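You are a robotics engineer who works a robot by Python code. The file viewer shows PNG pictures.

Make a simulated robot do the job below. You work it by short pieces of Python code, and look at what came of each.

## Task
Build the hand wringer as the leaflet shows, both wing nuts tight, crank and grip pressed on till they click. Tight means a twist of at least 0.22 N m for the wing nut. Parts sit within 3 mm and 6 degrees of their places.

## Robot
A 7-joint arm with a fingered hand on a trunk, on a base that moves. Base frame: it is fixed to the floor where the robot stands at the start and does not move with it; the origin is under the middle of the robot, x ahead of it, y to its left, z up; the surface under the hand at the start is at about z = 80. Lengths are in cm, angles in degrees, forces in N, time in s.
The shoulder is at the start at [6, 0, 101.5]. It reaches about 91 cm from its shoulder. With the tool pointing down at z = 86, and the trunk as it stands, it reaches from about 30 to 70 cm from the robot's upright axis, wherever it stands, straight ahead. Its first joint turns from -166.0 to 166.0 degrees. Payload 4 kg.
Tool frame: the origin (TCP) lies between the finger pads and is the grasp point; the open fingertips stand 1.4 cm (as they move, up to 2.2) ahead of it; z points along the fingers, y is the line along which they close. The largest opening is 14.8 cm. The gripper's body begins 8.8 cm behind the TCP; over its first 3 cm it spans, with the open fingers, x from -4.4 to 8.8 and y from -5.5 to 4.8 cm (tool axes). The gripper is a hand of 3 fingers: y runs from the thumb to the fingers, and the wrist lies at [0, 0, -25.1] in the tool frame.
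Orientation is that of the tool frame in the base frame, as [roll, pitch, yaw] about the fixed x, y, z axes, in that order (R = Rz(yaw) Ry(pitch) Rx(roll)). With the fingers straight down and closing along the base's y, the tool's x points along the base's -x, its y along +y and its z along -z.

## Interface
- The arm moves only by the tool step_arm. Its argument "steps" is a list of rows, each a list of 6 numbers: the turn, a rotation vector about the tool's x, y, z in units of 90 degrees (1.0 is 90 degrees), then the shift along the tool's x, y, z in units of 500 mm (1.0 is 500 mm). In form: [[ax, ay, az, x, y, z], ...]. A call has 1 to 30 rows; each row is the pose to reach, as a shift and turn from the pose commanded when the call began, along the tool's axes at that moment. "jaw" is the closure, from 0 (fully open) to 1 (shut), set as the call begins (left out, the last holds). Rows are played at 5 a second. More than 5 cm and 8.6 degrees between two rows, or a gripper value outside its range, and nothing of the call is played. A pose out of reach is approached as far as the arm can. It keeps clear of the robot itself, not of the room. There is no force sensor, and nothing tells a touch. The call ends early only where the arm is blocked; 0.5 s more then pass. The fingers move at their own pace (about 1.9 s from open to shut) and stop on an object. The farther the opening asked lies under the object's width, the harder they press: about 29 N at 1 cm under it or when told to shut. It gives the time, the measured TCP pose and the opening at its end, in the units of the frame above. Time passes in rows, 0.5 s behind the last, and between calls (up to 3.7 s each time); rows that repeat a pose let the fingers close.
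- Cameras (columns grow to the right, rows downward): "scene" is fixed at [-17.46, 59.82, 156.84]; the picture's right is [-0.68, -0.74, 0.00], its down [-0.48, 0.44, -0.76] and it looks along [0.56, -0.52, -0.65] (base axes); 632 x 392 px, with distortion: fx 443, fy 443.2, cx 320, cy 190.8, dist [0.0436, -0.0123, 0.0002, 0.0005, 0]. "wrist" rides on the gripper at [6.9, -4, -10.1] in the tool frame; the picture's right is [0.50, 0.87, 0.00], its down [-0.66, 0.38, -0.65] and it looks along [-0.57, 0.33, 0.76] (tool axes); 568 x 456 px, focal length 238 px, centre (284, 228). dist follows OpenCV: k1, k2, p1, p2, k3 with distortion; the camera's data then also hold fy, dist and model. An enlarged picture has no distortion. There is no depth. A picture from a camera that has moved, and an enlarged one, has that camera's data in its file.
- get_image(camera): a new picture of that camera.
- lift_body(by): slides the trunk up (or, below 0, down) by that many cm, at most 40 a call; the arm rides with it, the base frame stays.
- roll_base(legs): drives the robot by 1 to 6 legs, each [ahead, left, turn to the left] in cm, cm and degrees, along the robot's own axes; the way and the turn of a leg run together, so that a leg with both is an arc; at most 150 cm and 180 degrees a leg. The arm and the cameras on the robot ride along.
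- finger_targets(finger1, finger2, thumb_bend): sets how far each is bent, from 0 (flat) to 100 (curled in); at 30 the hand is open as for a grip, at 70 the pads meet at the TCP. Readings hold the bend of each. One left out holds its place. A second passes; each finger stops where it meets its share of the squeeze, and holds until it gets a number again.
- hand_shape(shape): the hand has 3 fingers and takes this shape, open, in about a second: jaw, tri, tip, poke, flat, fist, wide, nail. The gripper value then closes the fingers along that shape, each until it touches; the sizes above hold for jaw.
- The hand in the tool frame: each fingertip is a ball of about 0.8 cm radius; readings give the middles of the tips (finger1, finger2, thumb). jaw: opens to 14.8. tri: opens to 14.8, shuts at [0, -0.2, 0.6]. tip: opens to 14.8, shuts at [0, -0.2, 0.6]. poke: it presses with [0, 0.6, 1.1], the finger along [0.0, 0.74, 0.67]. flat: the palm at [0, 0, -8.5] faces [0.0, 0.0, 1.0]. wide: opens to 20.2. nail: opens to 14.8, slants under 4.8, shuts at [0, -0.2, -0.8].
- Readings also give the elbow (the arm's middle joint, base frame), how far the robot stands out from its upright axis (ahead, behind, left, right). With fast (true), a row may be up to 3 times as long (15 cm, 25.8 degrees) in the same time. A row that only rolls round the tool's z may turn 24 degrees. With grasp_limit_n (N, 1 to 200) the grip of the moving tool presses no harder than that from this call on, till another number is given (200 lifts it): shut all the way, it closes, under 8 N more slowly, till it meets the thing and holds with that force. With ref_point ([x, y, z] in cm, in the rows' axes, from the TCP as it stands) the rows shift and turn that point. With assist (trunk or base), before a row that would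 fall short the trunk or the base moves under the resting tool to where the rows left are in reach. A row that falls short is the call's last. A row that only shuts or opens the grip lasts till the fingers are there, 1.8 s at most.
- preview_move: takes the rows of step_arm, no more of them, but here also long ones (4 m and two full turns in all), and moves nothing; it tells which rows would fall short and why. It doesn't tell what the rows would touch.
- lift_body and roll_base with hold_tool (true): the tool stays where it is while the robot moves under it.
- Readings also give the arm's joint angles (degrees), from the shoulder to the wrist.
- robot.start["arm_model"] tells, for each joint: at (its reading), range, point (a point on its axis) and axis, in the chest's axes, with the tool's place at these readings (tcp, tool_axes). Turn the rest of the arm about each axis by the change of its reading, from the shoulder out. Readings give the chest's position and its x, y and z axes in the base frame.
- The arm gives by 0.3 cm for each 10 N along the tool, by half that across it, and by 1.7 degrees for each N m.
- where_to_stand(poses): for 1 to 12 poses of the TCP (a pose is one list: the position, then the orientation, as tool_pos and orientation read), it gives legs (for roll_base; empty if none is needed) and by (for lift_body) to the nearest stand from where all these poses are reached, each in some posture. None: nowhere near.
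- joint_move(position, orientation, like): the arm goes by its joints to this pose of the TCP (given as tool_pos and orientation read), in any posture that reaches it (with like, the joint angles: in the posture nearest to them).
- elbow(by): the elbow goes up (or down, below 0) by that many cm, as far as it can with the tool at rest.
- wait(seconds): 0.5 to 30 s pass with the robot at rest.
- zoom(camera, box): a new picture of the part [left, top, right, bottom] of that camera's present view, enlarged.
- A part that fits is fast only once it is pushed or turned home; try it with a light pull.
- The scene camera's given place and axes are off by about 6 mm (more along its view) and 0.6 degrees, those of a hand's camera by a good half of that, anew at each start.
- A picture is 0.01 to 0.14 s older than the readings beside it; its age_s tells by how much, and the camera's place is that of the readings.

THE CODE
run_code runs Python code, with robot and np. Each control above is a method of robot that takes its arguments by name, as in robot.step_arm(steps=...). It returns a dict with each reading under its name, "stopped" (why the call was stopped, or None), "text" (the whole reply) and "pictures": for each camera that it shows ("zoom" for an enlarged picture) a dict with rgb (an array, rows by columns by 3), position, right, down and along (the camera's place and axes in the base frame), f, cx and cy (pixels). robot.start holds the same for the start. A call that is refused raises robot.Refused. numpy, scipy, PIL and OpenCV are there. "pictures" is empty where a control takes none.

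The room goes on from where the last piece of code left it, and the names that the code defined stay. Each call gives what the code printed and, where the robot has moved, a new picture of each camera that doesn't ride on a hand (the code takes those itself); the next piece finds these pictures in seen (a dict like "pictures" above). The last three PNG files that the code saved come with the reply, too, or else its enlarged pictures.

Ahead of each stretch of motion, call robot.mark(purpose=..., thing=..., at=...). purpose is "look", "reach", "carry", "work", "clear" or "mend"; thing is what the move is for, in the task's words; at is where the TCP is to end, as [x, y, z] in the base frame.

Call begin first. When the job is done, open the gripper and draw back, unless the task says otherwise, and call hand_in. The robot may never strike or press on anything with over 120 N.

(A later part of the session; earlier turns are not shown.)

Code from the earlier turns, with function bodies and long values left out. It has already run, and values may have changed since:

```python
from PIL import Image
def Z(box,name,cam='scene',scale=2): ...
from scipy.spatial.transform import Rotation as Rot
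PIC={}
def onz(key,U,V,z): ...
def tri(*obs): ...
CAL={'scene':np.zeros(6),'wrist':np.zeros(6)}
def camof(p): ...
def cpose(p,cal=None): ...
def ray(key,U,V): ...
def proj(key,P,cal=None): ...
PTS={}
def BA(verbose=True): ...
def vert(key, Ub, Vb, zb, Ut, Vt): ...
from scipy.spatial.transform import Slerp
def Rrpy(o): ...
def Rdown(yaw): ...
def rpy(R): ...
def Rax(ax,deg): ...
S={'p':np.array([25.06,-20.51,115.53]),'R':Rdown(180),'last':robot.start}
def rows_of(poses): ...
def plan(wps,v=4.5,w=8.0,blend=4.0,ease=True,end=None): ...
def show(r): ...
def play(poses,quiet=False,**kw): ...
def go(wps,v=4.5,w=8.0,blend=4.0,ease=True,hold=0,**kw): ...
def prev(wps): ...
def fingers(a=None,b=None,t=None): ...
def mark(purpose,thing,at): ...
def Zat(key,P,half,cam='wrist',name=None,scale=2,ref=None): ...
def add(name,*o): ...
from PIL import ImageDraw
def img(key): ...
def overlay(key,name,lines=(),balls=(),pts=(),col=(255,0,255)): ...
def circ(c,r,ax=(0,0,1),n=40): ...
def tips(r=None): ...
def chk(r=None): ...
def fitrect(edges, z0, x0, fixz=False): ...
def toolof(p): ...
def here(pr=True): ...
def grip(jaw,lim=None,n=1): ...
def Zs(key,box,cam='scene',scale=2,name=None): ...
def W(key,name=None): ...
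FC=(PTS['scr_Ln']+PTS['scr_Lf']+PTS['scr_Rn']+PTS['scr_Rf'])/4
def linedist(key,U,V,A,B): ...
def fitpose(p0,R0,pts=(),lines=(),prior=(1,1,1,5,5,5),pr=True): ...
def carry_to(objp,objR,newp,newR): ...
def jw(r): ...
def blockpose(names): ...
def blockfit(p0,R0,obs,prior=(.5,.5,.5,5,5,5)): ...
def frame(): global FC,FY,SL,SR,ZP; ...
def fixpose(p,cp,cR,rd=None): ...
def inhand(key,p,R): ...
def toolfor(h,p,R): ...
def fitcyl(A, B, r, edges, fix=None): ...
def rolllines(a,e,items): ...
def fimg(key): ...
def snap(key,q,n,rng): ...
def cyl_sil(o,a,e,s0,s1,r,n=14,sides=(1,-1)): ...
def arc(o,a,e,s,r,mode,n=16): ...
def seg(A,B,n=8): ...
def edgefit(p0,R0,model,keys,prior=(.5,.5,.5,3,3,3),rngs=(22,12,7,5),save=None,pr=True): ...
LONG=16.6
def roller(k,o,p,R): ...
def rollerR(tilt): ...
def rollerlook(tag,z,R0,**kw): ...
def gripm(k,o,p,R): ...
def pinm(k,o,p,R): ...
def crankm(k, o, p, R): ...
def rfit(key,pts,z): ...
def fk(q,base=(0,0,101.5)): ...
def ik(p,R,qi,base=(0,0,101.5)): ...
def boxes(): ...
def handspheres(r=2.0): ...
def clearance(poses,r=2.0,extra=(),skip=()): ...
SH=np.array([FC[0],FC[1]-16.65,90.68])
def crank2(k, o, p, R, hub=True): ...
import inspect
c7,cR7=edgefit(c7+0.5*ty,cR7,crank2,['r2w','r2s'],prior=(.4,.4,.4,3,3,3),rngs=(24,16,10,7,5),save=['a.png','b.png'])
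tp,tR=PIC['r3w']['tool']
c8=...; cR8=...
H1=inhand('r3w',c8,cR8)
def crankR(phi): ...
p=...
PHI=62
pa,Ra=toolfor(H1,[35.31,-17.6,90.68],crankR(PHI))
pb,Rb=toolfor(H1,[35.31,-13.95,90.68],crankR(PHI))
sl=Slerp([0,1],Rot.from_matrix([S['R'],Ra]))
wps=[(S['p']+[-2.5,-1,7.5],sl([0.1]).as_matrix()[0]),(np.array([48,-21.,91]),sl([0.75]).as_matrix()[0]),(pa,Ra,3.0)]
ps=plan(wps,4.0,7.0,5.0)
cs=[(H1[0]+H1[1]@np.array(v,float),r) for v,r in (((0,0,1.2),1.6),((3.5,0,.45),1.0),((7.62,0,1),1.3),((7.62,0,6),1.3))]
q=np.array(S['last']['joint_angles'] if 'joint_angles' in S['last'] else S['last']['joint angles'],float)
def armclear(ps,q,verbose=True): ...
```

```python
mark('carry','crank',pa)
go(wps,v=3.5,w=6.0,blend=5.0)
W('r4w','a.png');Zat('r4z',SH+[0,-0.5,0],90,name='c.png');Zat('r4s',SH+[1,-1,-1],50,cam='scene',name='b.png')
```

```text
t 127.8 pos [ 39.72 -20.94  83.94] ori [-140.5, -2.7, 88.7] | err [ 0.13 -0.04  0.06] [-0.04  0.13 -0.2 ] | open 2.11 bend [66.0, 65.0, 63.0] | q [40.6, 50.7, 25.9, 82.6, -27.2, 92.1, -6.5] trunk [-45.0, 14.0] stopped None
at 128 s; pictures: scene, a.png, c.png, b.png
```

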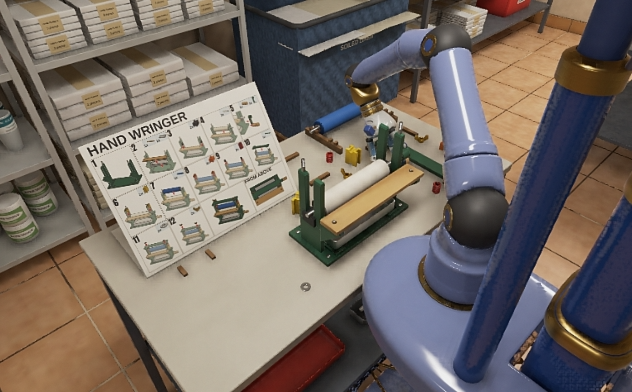

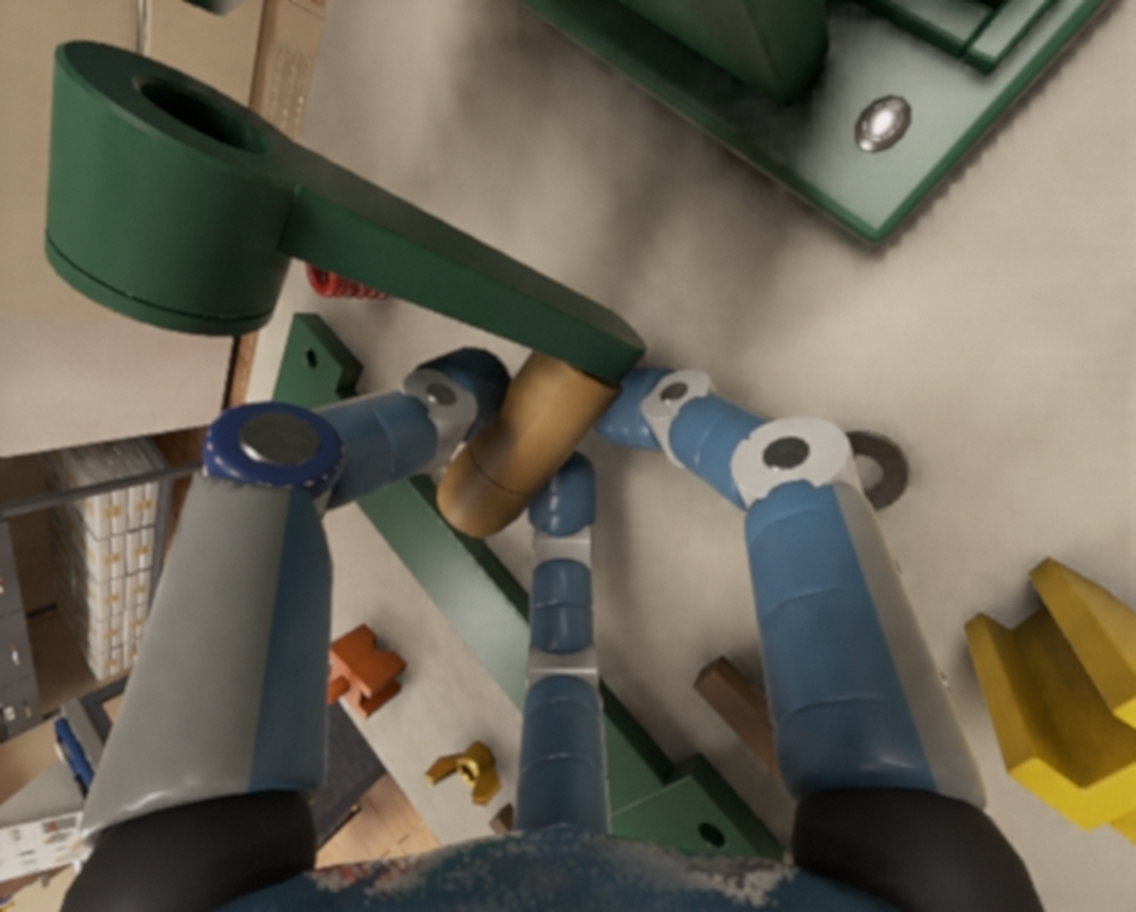

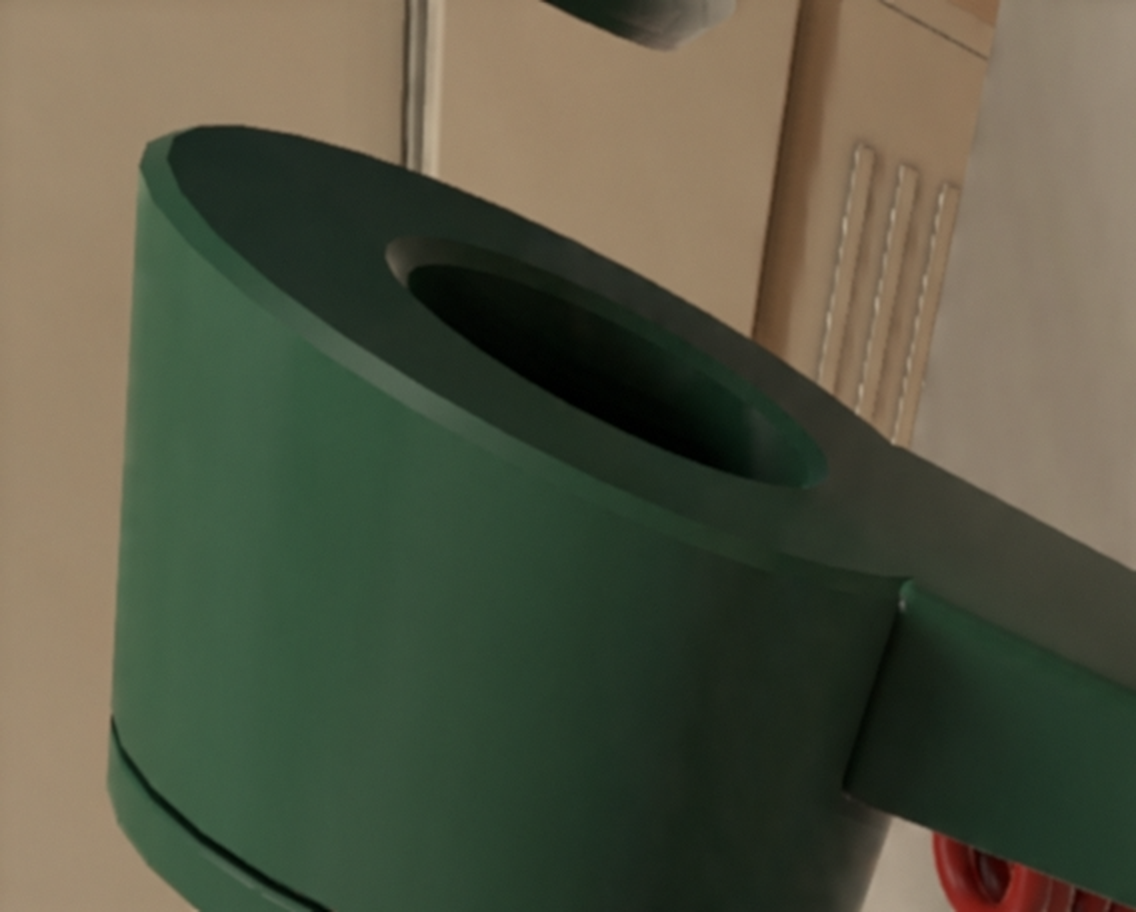

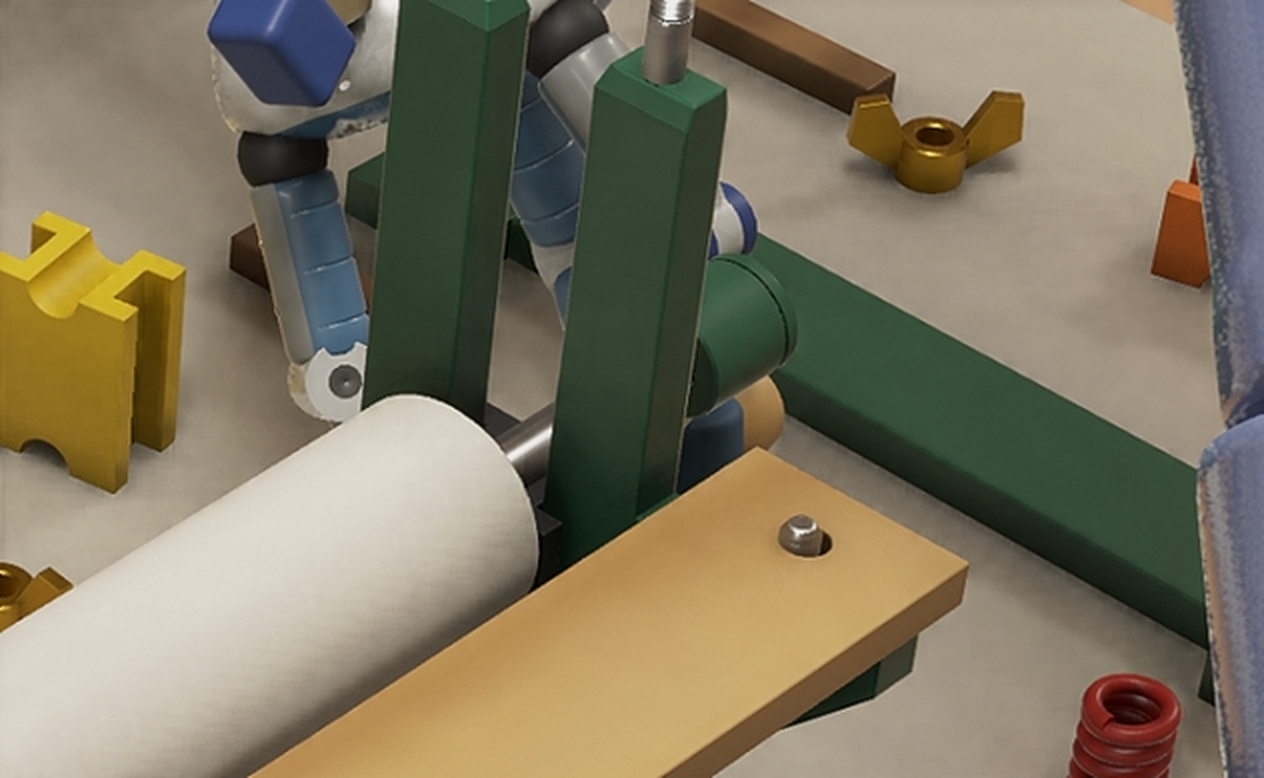

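```python
Zs('r4y',[0,0,340,273],cam='wrist',name='c.png')
tp,tR=PIC['r4w']['tool']
c9,cR9=edgefit(tp+tR@H1[0],tR@H1[1],crank2,['r4w'],prior=(.4,.4,.4,4,4,4),rngs=(40,30,20,12,7,5),save=['a.png'])
c9,cR9=edgefit(c9,cR9,crank2,['r4y','r4z'],prior=(.4,.4,.4,3,3,3),rngs=(20,12,7,5),save=['a.png','b.png'])
print(inhand('r4w',c9+cR9@[7.62,0,3.2],cR9),cR9)
overlay('r4z','c.png',lines=[SH+np.array([[r*np.cos(t),dy,r*np.sin(t)] for t in np.linspace(0,2*np.pi,50)]) for r,dy in ((0.58,0.1),(0.48,0))])
```

```text
pos [ 35.64 -17.11  90.62] rpy [ 80.46  63.08 -11.39] delta [ 0.26  0.53 -0.06 -4.21  1.38 -2.77] sd [0.02 0.01 0.01 0.21 0.28 0.29] n 98 inl 68
pos [ 35.66 -17.1   90.62] rpy [ 80.34  63.01 -11.7 ] delta [ 0.01  0.    0.01 -0.07 -0.06 -0.2 ] sd [0.02 0.01 0.01 0.13 0.21 0.2 ] n 104 inl 86
(array([-0.04, -0.72,  0.33]), array([[-0.12,  0.03, -0.99],
       [ 0.91,  0.41, -0.1 ],
       [ 0.4 , -0.91, -0.07]])) [[ 0.44  0.89 -0.05]
 [-0.09 -0.01 -1.  ]
 [-0.89  0.45  0.08]]
at 128 s; pictures: a.png, b.png, c.png
```

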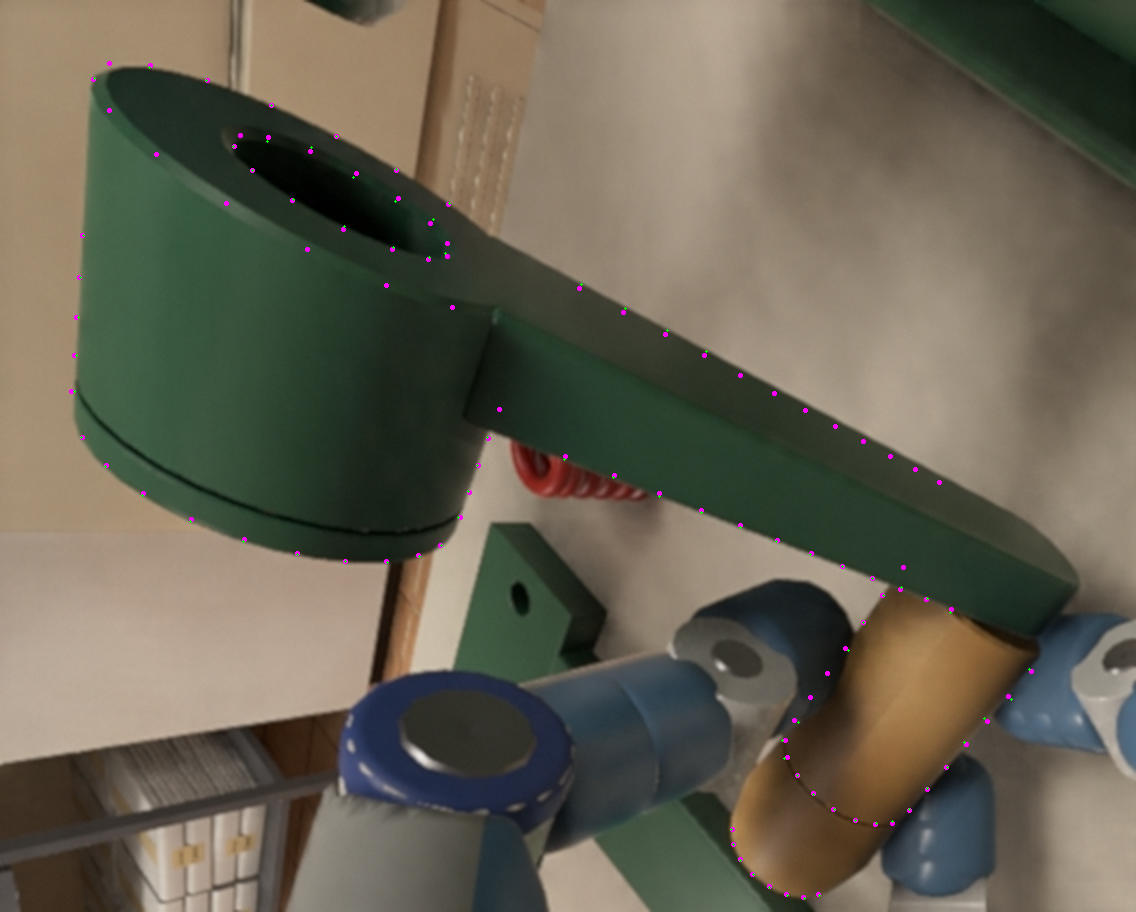

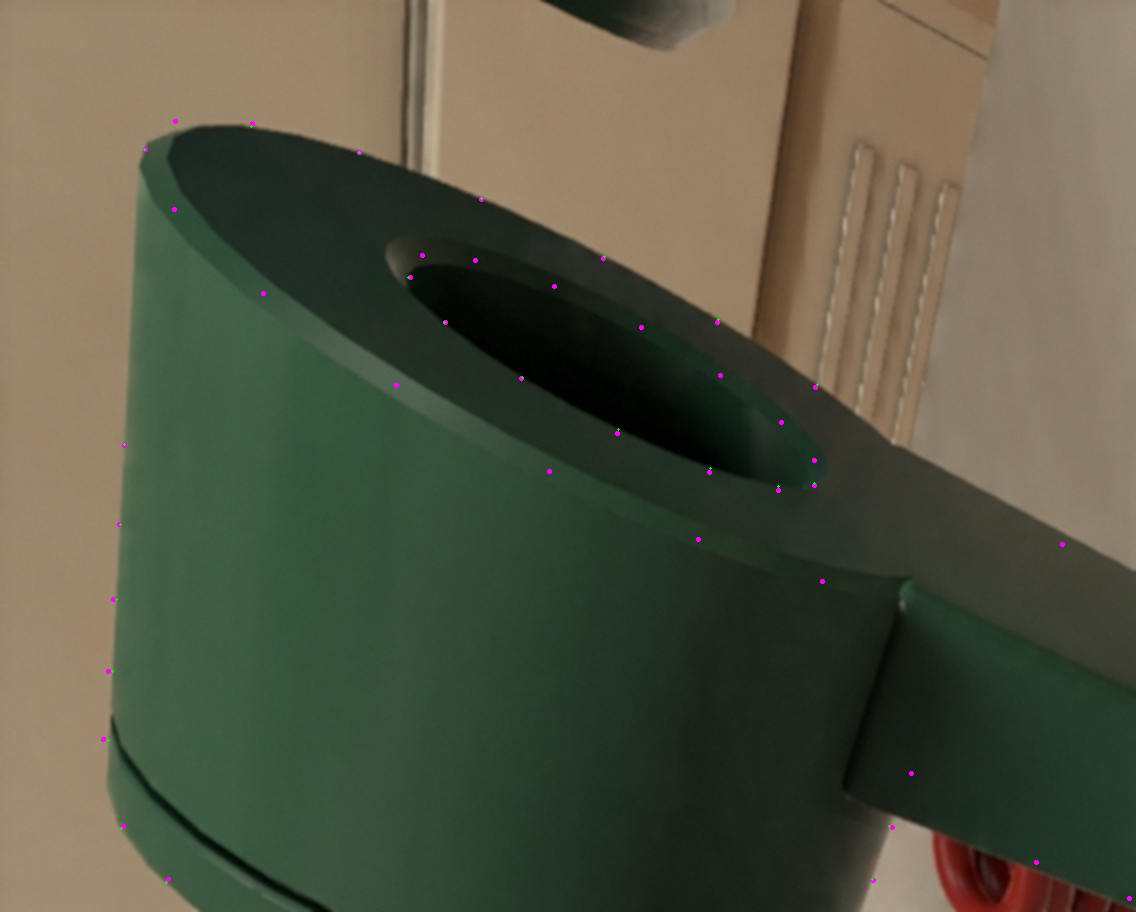

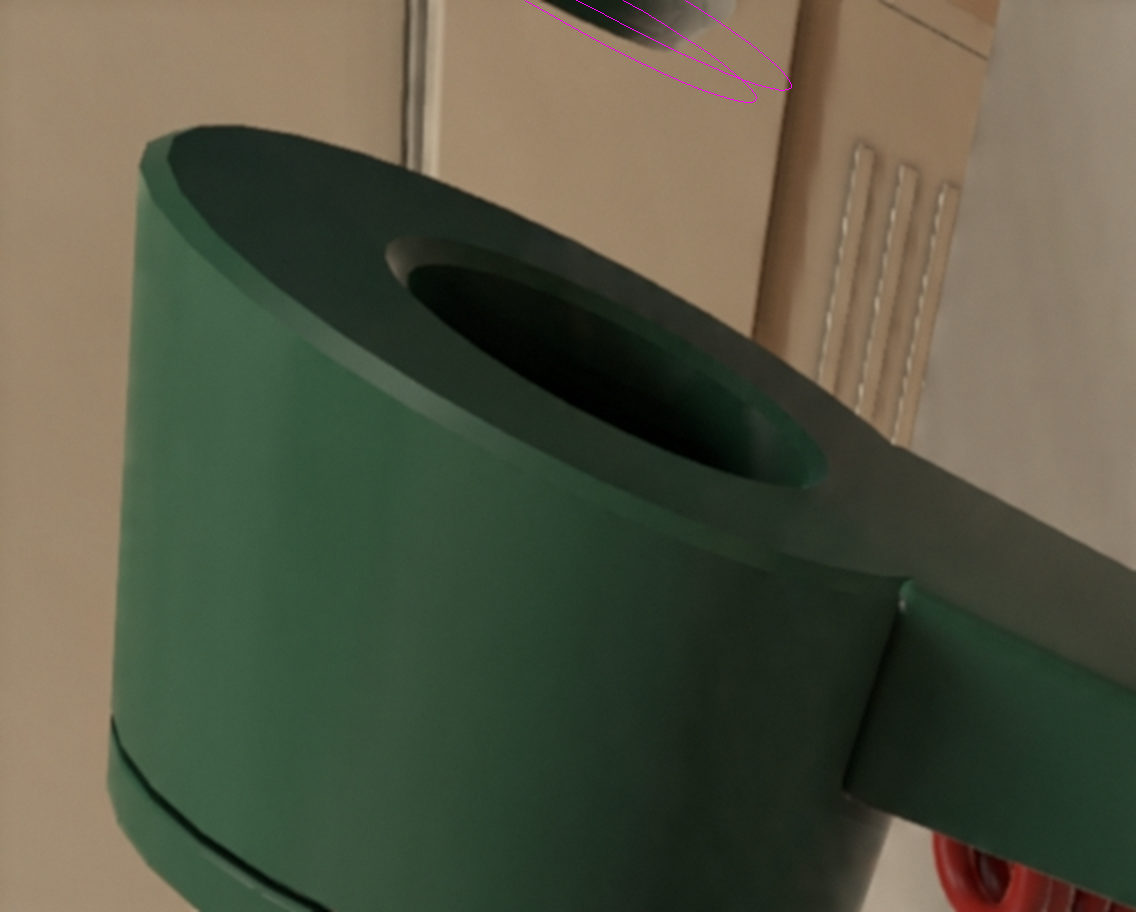

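```python
print({k:np.round(v,2).tolist() for k,v in PTS.items()})
overlay('r4w','a.png',pts=[v for k,v in PTS.items() if (v-cpose(PIC['r4w'])[0])@cpose(PIC['r4w'])[1][:,2]>1 or 0])
Zs('r4t',[40,0,140,80],cam='wrist',name='b.png')
print(cpose(PIC['r4w']),CAL)
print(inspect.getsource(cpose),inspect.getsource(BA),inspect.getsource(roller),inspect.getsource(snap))
```

```text
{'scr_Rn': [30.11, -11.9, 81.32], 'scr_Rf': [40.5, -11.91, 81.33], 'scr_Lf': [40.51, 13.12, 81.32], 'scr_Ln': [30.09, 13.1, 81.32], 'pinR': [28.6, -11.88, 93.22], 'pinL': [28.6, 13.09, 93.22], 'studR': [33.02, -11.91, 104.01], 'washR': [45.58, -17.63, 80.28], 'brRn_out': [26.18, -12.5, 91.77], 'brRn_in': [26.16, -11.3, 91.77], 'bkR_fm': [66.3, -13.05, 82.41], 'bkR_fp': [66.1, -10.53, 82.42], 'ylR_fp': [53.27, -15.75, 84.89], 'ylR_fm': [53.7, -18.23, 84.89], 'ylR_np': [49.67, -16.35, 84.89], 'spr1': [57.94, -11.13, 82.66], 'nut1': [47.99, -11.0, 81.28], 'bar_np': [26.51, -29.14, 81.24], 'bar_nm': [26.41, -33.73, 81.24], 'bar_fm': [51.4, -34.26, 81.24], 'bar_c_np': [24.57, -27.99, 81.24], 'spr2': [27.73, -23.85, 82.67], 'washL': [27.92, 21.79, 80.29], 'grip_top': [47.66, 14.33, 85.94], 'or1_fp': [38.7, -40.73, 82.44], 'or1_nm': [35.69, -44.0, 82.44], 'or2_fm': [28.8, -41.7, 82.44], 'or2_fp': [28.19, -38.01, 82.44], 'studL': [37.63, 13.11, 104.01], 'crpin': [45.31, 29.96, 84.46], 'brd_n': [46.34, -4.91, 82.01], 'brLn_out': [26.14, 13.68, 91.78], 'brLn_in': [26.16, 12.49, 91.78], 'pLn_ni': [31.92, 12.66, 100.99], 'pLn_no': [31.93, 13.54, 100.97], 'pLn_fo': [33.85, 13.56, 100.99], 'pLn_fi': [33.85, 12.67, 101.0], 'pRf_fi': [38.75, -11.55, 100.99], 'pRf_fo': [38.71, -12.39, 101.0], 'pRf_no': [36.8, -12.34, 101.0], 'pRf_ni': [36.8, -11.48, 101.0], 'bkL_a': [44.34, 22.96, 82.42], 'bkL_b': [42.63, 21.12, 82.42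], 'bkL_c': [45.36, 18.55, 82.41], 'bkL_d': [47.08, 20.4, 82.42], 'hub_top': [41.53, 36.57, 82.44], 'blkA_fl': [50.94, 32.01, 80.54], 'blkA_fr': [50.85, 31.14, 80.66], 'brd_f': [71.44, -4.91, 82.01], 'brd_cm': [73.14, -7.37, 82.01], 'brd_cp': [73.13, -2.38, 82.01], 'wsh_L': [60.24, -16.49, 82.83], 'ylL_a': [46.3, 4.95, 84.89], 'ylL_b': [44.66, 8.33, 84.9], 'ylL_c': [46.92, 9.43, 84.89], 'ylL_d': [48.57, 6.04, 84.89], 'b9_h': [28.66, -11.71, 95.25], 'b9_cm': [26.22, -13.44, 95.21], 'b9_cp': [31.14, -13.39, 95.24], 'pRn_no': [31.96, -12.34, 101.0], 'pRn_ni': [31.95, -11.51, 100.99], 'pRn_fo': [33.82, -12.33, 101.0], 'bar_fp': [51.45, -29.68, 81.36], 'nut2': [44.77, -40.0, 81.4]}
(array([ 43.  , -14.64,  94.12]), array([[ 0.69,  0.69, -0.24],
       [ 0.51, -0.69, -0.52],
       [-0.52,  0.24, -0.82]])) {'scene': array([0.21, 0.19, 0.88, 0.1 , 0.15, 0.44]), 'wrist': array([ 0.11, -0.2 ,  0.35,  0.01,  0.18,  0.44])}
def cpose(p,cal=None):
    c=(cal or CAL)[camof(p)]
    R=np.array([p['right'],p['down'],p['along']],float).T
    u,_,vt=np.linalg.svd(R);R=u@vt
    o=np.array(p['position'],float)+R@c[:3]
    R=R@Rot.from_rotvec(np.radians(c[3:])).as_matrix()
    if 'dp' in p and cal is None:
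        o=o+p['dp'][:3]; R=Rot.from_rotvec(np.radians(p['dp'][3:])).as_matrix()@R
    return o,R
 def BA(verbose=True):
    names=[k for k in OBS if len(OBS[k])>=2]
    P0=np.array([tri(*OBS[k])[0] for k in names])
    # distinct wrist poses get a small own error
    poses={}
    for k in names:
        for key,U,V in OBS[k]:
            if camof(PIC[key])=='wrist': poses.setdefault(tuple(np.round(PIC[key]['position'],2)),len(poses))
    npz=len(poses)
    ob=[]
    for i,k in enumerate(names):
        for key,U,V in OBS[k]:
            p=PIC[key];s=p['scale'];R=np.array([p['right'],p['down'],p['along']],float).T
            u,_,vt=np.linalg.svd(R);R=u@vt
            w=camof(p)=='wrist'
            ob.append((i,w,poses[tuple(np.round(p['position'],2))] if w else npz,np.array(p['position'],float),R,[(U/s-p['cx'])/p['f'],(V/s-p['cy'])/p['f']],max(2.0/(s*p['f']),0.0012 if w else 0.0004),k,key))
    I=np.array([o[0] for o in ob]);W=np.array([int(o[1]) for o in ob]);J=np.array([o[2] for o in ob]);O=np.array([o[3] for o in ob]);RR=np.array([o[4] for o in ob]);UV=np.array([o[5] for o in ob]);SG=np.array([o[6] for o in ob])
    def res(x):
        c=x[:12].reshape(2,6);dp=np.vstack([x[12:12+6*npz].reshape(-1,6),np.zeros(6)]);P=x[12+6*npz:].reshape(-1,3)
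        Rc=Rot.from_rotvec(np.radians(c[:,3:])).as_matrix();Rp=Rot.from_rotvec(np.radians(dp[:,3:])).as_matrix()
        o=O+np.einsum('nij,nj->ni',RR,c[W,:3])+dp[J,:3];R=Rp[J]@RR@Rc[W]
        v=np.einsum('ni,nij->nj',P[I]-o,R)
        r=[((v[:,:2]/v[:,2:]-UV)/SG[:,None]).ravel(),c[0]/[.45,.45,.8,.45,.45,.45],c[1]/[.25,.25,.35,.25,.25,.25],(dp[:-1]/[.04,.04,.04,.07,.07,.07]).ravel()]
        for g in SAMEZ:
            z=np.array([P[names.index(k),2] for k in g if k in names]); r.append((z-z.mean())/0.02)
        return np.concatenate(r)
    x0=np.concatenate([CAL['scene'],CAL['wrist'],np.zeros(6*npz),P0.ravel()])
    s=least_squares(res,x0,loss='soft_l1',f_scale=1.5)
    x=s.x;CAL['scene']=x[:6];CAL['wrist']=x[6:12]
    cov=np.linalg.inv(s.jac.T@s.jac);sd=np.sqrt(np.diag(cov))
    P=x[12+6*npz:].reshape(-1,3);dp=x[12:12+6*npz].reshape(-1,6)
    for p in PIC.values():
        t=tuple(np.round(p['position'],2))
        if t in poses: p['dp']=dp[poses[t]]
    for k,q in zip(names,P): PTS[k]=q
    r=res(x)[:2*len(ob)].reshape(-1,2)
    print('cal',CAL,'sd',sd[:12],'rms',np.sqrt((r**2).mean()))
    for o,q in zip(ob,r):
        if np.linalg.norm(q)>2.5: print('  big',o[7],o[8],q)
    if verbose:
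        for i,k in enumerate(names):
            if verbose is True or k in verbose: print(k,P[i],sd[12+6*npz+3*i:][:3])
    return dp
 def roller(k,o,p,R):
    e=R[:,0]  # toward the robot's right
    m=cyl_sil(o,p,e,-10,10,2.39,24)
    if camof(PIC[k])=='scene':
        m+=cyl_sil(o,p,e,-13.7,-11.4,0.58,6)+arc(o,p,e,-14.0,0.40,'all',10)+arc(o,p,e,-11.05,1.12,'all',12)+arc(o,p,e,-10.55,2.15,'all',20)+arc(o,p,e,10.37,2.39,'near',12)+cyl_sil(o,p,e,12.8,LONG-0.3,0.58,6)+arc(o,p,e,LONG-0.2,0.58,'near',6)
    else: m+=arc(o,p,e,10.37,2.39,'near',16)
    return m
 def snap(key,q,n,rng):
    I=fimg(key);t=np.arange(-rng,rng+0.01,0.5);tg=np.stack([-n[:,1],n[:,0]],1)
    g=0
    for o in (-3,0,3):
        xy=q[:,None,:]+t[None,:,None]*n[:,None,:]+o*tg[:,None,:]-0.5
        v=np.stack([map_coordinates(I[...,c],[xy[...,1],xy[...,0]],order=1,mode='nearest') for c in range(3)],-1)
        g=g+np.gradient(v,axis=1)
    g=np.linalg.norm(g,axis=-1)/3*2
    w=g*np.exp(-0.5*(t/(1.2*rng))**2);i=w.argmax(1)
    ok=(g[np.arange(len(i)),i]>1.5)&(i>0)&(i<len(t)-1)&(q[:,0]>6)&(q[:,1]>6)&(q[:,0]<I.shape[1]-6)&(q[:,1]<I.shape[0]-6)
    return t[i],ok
at 128 s; pictures: a.png, b.png
```

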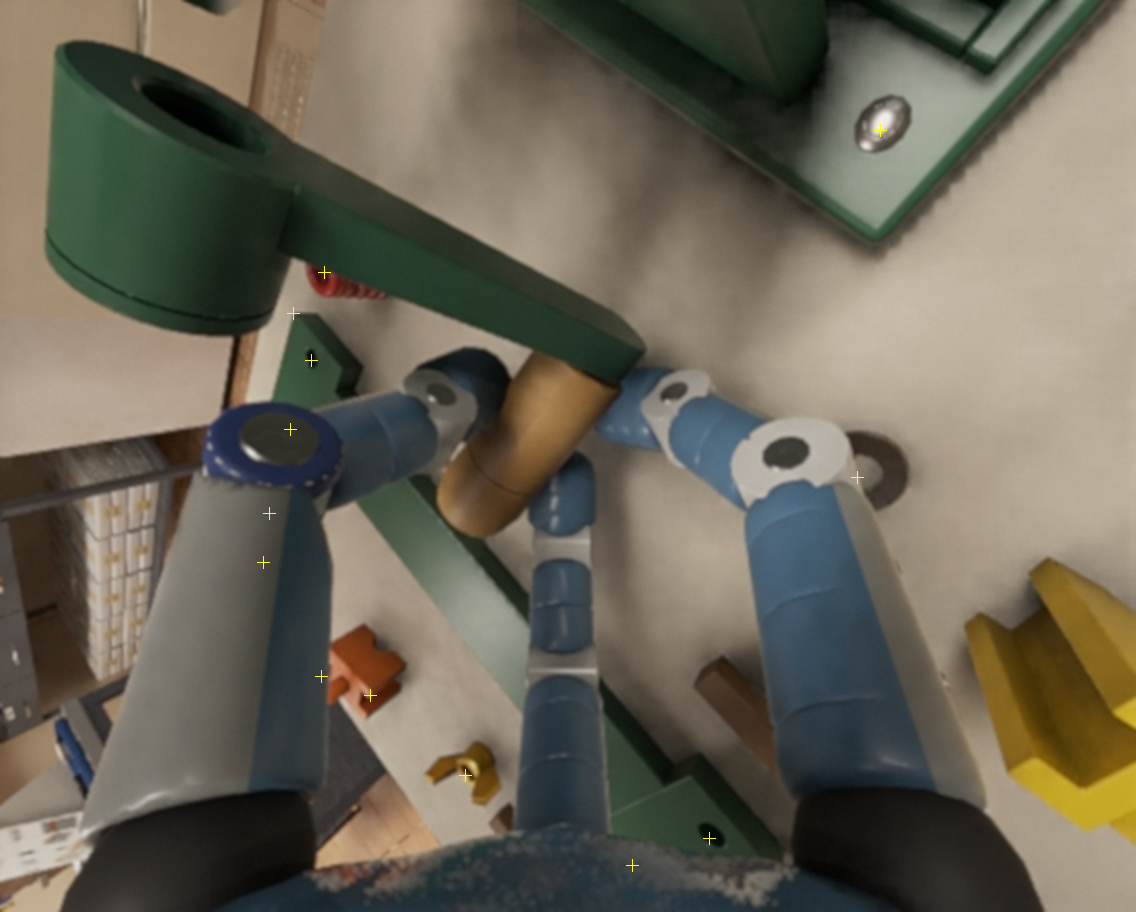

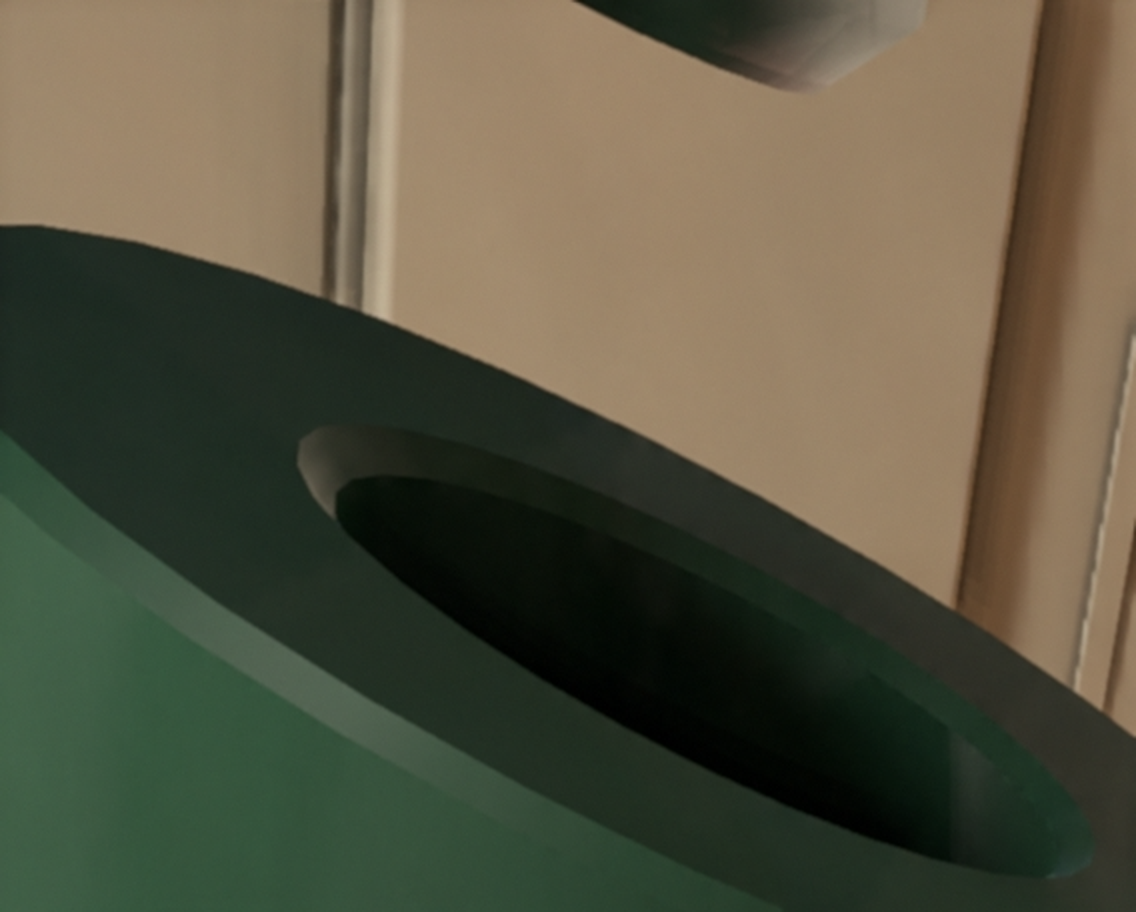

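```python
def mosaic(items,name,cols=3,size=(378,303),cam='wrist',half=28):
    """items: (key,P); small zooms laid out together; returns nothing, MOS maps mosaic pixels back"""
    global MOS
    MOS=[];rows=int(np.ceil(len(items)/cols));im=Image.new('RGB',(cols*size[0],rows*size[1]))
    for i,it in enumerate(items):
        key,P=it[:2];h=it[2] if len(it)>2 else half
        Zat(key,np.array(P,float),h,cam=cam)
        a=img(key);sx,sy=a.size[0]/size[0],a.size[1]/size[1];a=a.resize(size,Image.LANCZOS);d=ImageDraw.Draw(a)
        u,v=proj(key,np.array(P,float));u/=sx;v/=sy;d.line([(u-5,v),(u+5,v)],fill=(255,0,255));d.line([(u,v-5),(u,v+5)],fill=(255,0,255));d.text((3,3),key+' (%d,%d)'%(u+i%cols*size[0],v+i//cols*size[1]),fill=(255,255,0))
        im.paste(a,(i%cols*size[0],i//cols*size[1]));MOS.append((key,i%cols*size[0],i//cols*size[1],sx,sy,size))
    im.save(name)
def M(U,V):
    for key,x,y,sx,sy,size in MOS:
        if x<=U<x+size[0] and y<=V<y+size[1]: return (key,(U-x)*sx,(V-y)*sy)
mosaic([('r4_'+k,PTS[k]) for k in ('scr_Rf','washR','bar_np','bar_fp','nut2','spr2')],'a.png')
```

```text
at 128 s; pictures: a.png
```

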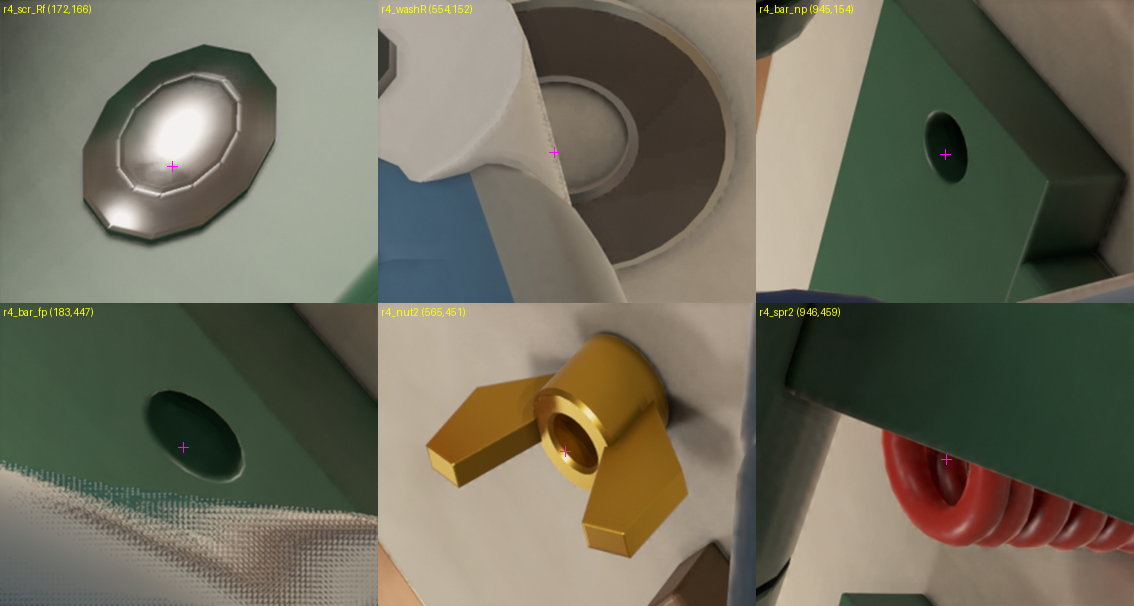

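```python
CAL0={k:v.copy() for k,v in CAL.items()};PTS0={k:v.copy() for k,v in PTS.items()}
add('scr_Rf',M(180,134));add('washR',M(567,136));add('bar_np',M(945.5,147));add('bar_fp',M(194,436));add('nut2',M(574,442))
dp=BA(verbose=['scr_Rf','washR','bar_np','bar_fp','nut2','studR','studL','pRf_fo','pinR'])
print(PIC['r4w'].get('dp'));frame();print(FC,SR,ZP)
```

```text
cal {'scene': array([0.18, 0.13, 0.91, 0.08, 0.16, 0.46]), 'wrist': array([ 0.11, -0.17,  0.35,  0.02,  0.19,  0.48])} sd [0.11 0.12 0.11 0.06 0.06 0.05 0.05 0.06 0.06 0.06 0.06 0.06] rms 0.5487474245681667
  big bkL_b s_gb [-3.47  0.43]
scr_Rf [ 40.47 -11.87  81.37] [0.04 0.04 0.08]
pinR [ 28.6  -11.86  93.25] [0.04 0.05 0.09]
studR [ 33.03 -11.89 104.03] [0.04 0.04 0.08]
washR [ 45.58 -17.58  80.31] [0.04 0.04 0.09]
bar_np [ 26.51 -29.11  81.26] [0.05 0.05 0.09]
studL [ 37.64  13.11 104.03] [0.05 0.04 0.09]
pRf_fo [ 38.71 -12.37 101.02] [0.06 0.06 0.09]
bar_fp [ 51.48 -29.66  81.32] [0.05 0.06 0.11]
nut2 [ 44.78 -40.    81.33] [0.06 0.09 0.11]
[ 0.02 -0.07  0.01 -0.07 -0.02 -0.03]
frame [35.32  0.62  0.  ] -0.04290250051580813 [35.32 13.12  0.  ] [ 35.31 -11.88   0.  ] 101.01734481858418
[35.32  0.62  0.  ] [ 35.31 -11.88   0.  ] 101.01734481858418
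at 128 s; pictures: none, as the robot has not moved
```

```python
for k in ('r4w','r4y','r4z','r4t'): print(k,PIC[k].get('dp'))
c9,cR9=edgefit(c9,cR9,crank2,['r4y','r4z'],prior=(.4,.4,.4,3,3,3),rngs=(20,12,7,5))
SH=np.array([35.31,-16.0,90.71])
def ring(c,r,dy=0): return np.array(c)+np.array([[r*np.cos(t),dy,r*np.sin(t)] for t in np.linspace(0,2*np.pi,60)])
overlay('r4t','a.png',lines=[ring(SH,0.58,0.18),ring(SH,0.40)]+[np.array([c9+cR9@[r*np.cos(t),r*np.sin(t),z] for t in np.linspace(0,2*np.pi,60)]) for r,z in ((0.70,0),(0.62,0.08))])
Zat('r4u',SH+[0,2.5,0],25,cam='scene')
overlay('r4u','b.png',lines=[ring(SH,0.58,d) for d in (0.18,2,3,4,4.9)])
```

```text
r4w [ 0.02 -0.07  0.01 -0.07 -0.02 -0.03]
r4y [ 0.02 -0.07  0.01 -0.07 -0.02 -0.03]
r4z [ 0.02 -0.07  0.01 -0.07 -0.02 -0.03]
r4t [ 0.02 -0.07  0.01 -0.07 -0.02 -0.03]
pos [ 35.69 -17.18  90.63] rpy [ 80.01  63.06 -11.98] delta [ 0.04 -0.08  0.01 -0.14  0.08  0.01] sd [0.02 0.01 0.01 0.12 0.21 0.19] n 105 inl 85
at 128 s; pictures: a.png, b.png
```

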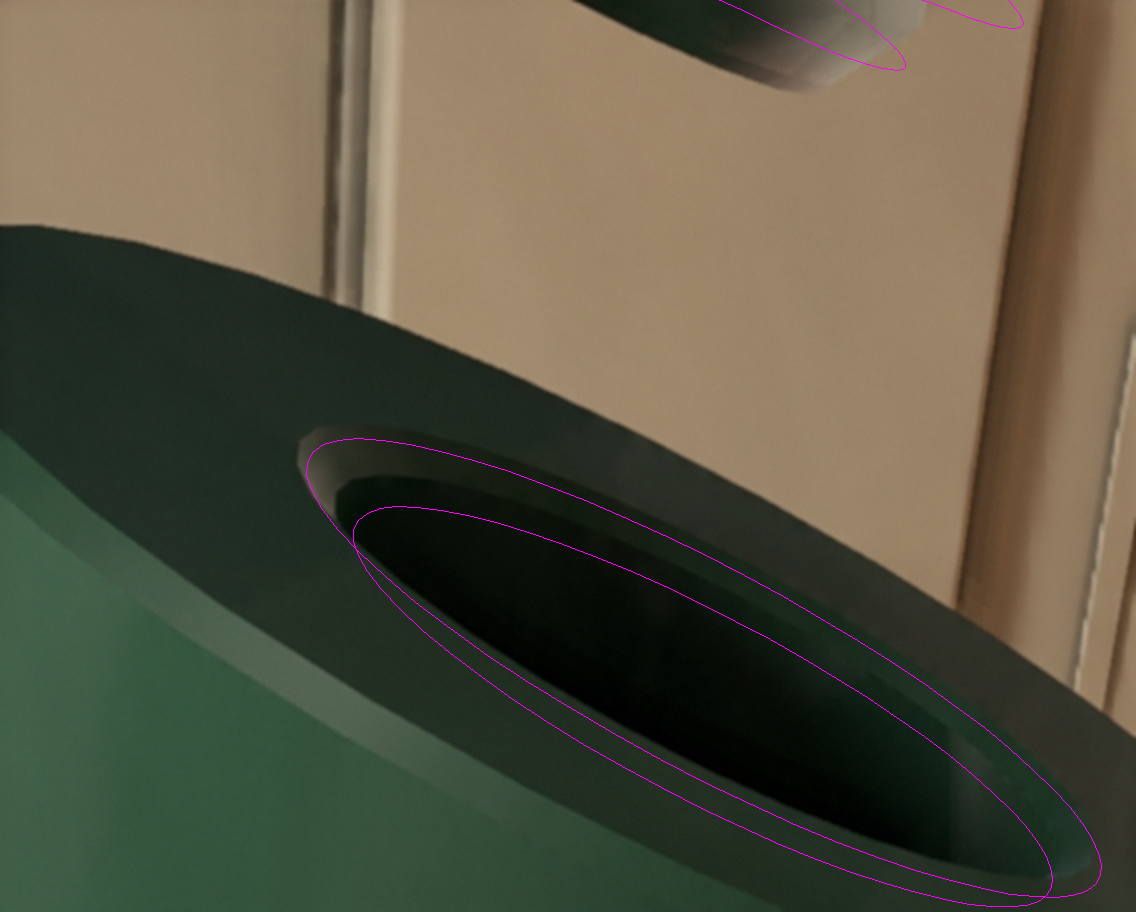

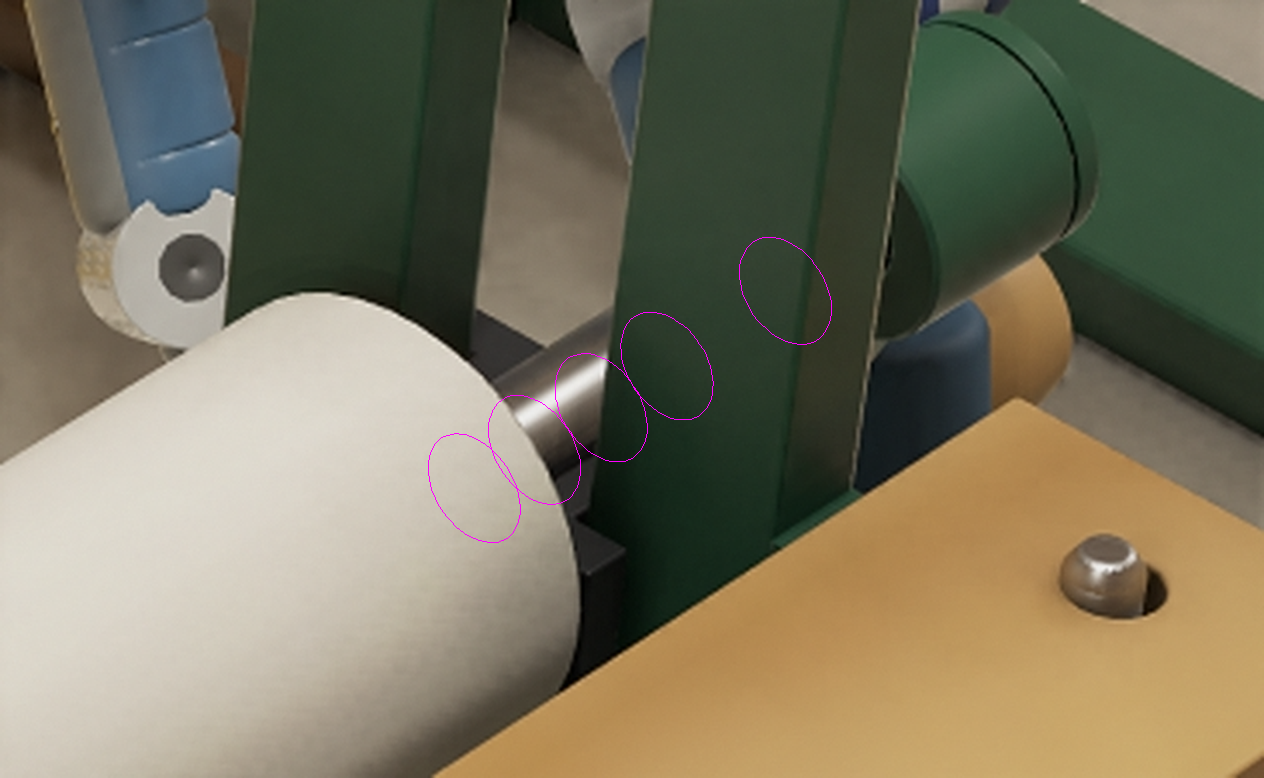

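```python
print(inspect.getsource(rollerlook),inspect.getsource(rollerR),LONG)
Zat('r4v',np.array([35.3,13,90.7]),25,cam='scene');Zat('r4x',np.array([35.3,0,90.7]),65,cam='scene')
w0=np.array([35.31,0.62,90.8])
wp,wR=edgefit(w0,rollerR(0),roller,['r4v','r4x','r4u'],prior=(.3,.3,.3,1,1,1),rngs=(22,12,7,5),save=['a.png','b.png','c.png'])
print(wp+wR[:,0]*16.6,wp-wR[:,0]*14)
```

```text
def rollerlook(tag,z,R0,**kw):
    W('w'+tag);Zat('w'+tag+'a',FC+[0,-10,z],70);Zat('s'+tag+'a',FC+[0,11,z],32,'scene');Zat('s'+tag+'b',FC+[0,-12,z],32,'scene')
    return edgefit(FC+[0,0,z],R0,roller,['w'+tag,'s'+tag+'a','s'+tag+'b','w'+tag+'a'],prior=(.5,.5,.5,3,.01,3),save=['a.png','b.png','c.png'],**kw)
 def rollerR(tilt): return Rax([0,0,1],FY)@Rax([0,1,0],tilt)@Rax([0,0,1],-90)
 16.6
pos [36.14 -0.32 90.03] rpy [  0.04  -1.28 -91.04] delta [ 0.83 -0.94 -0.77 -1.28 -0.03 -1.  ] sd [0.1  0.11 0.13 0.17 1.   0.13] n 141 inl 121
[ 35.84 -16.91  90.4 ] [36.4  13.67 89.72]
at 128 s; pictures: a.png, b.png, c.png
```

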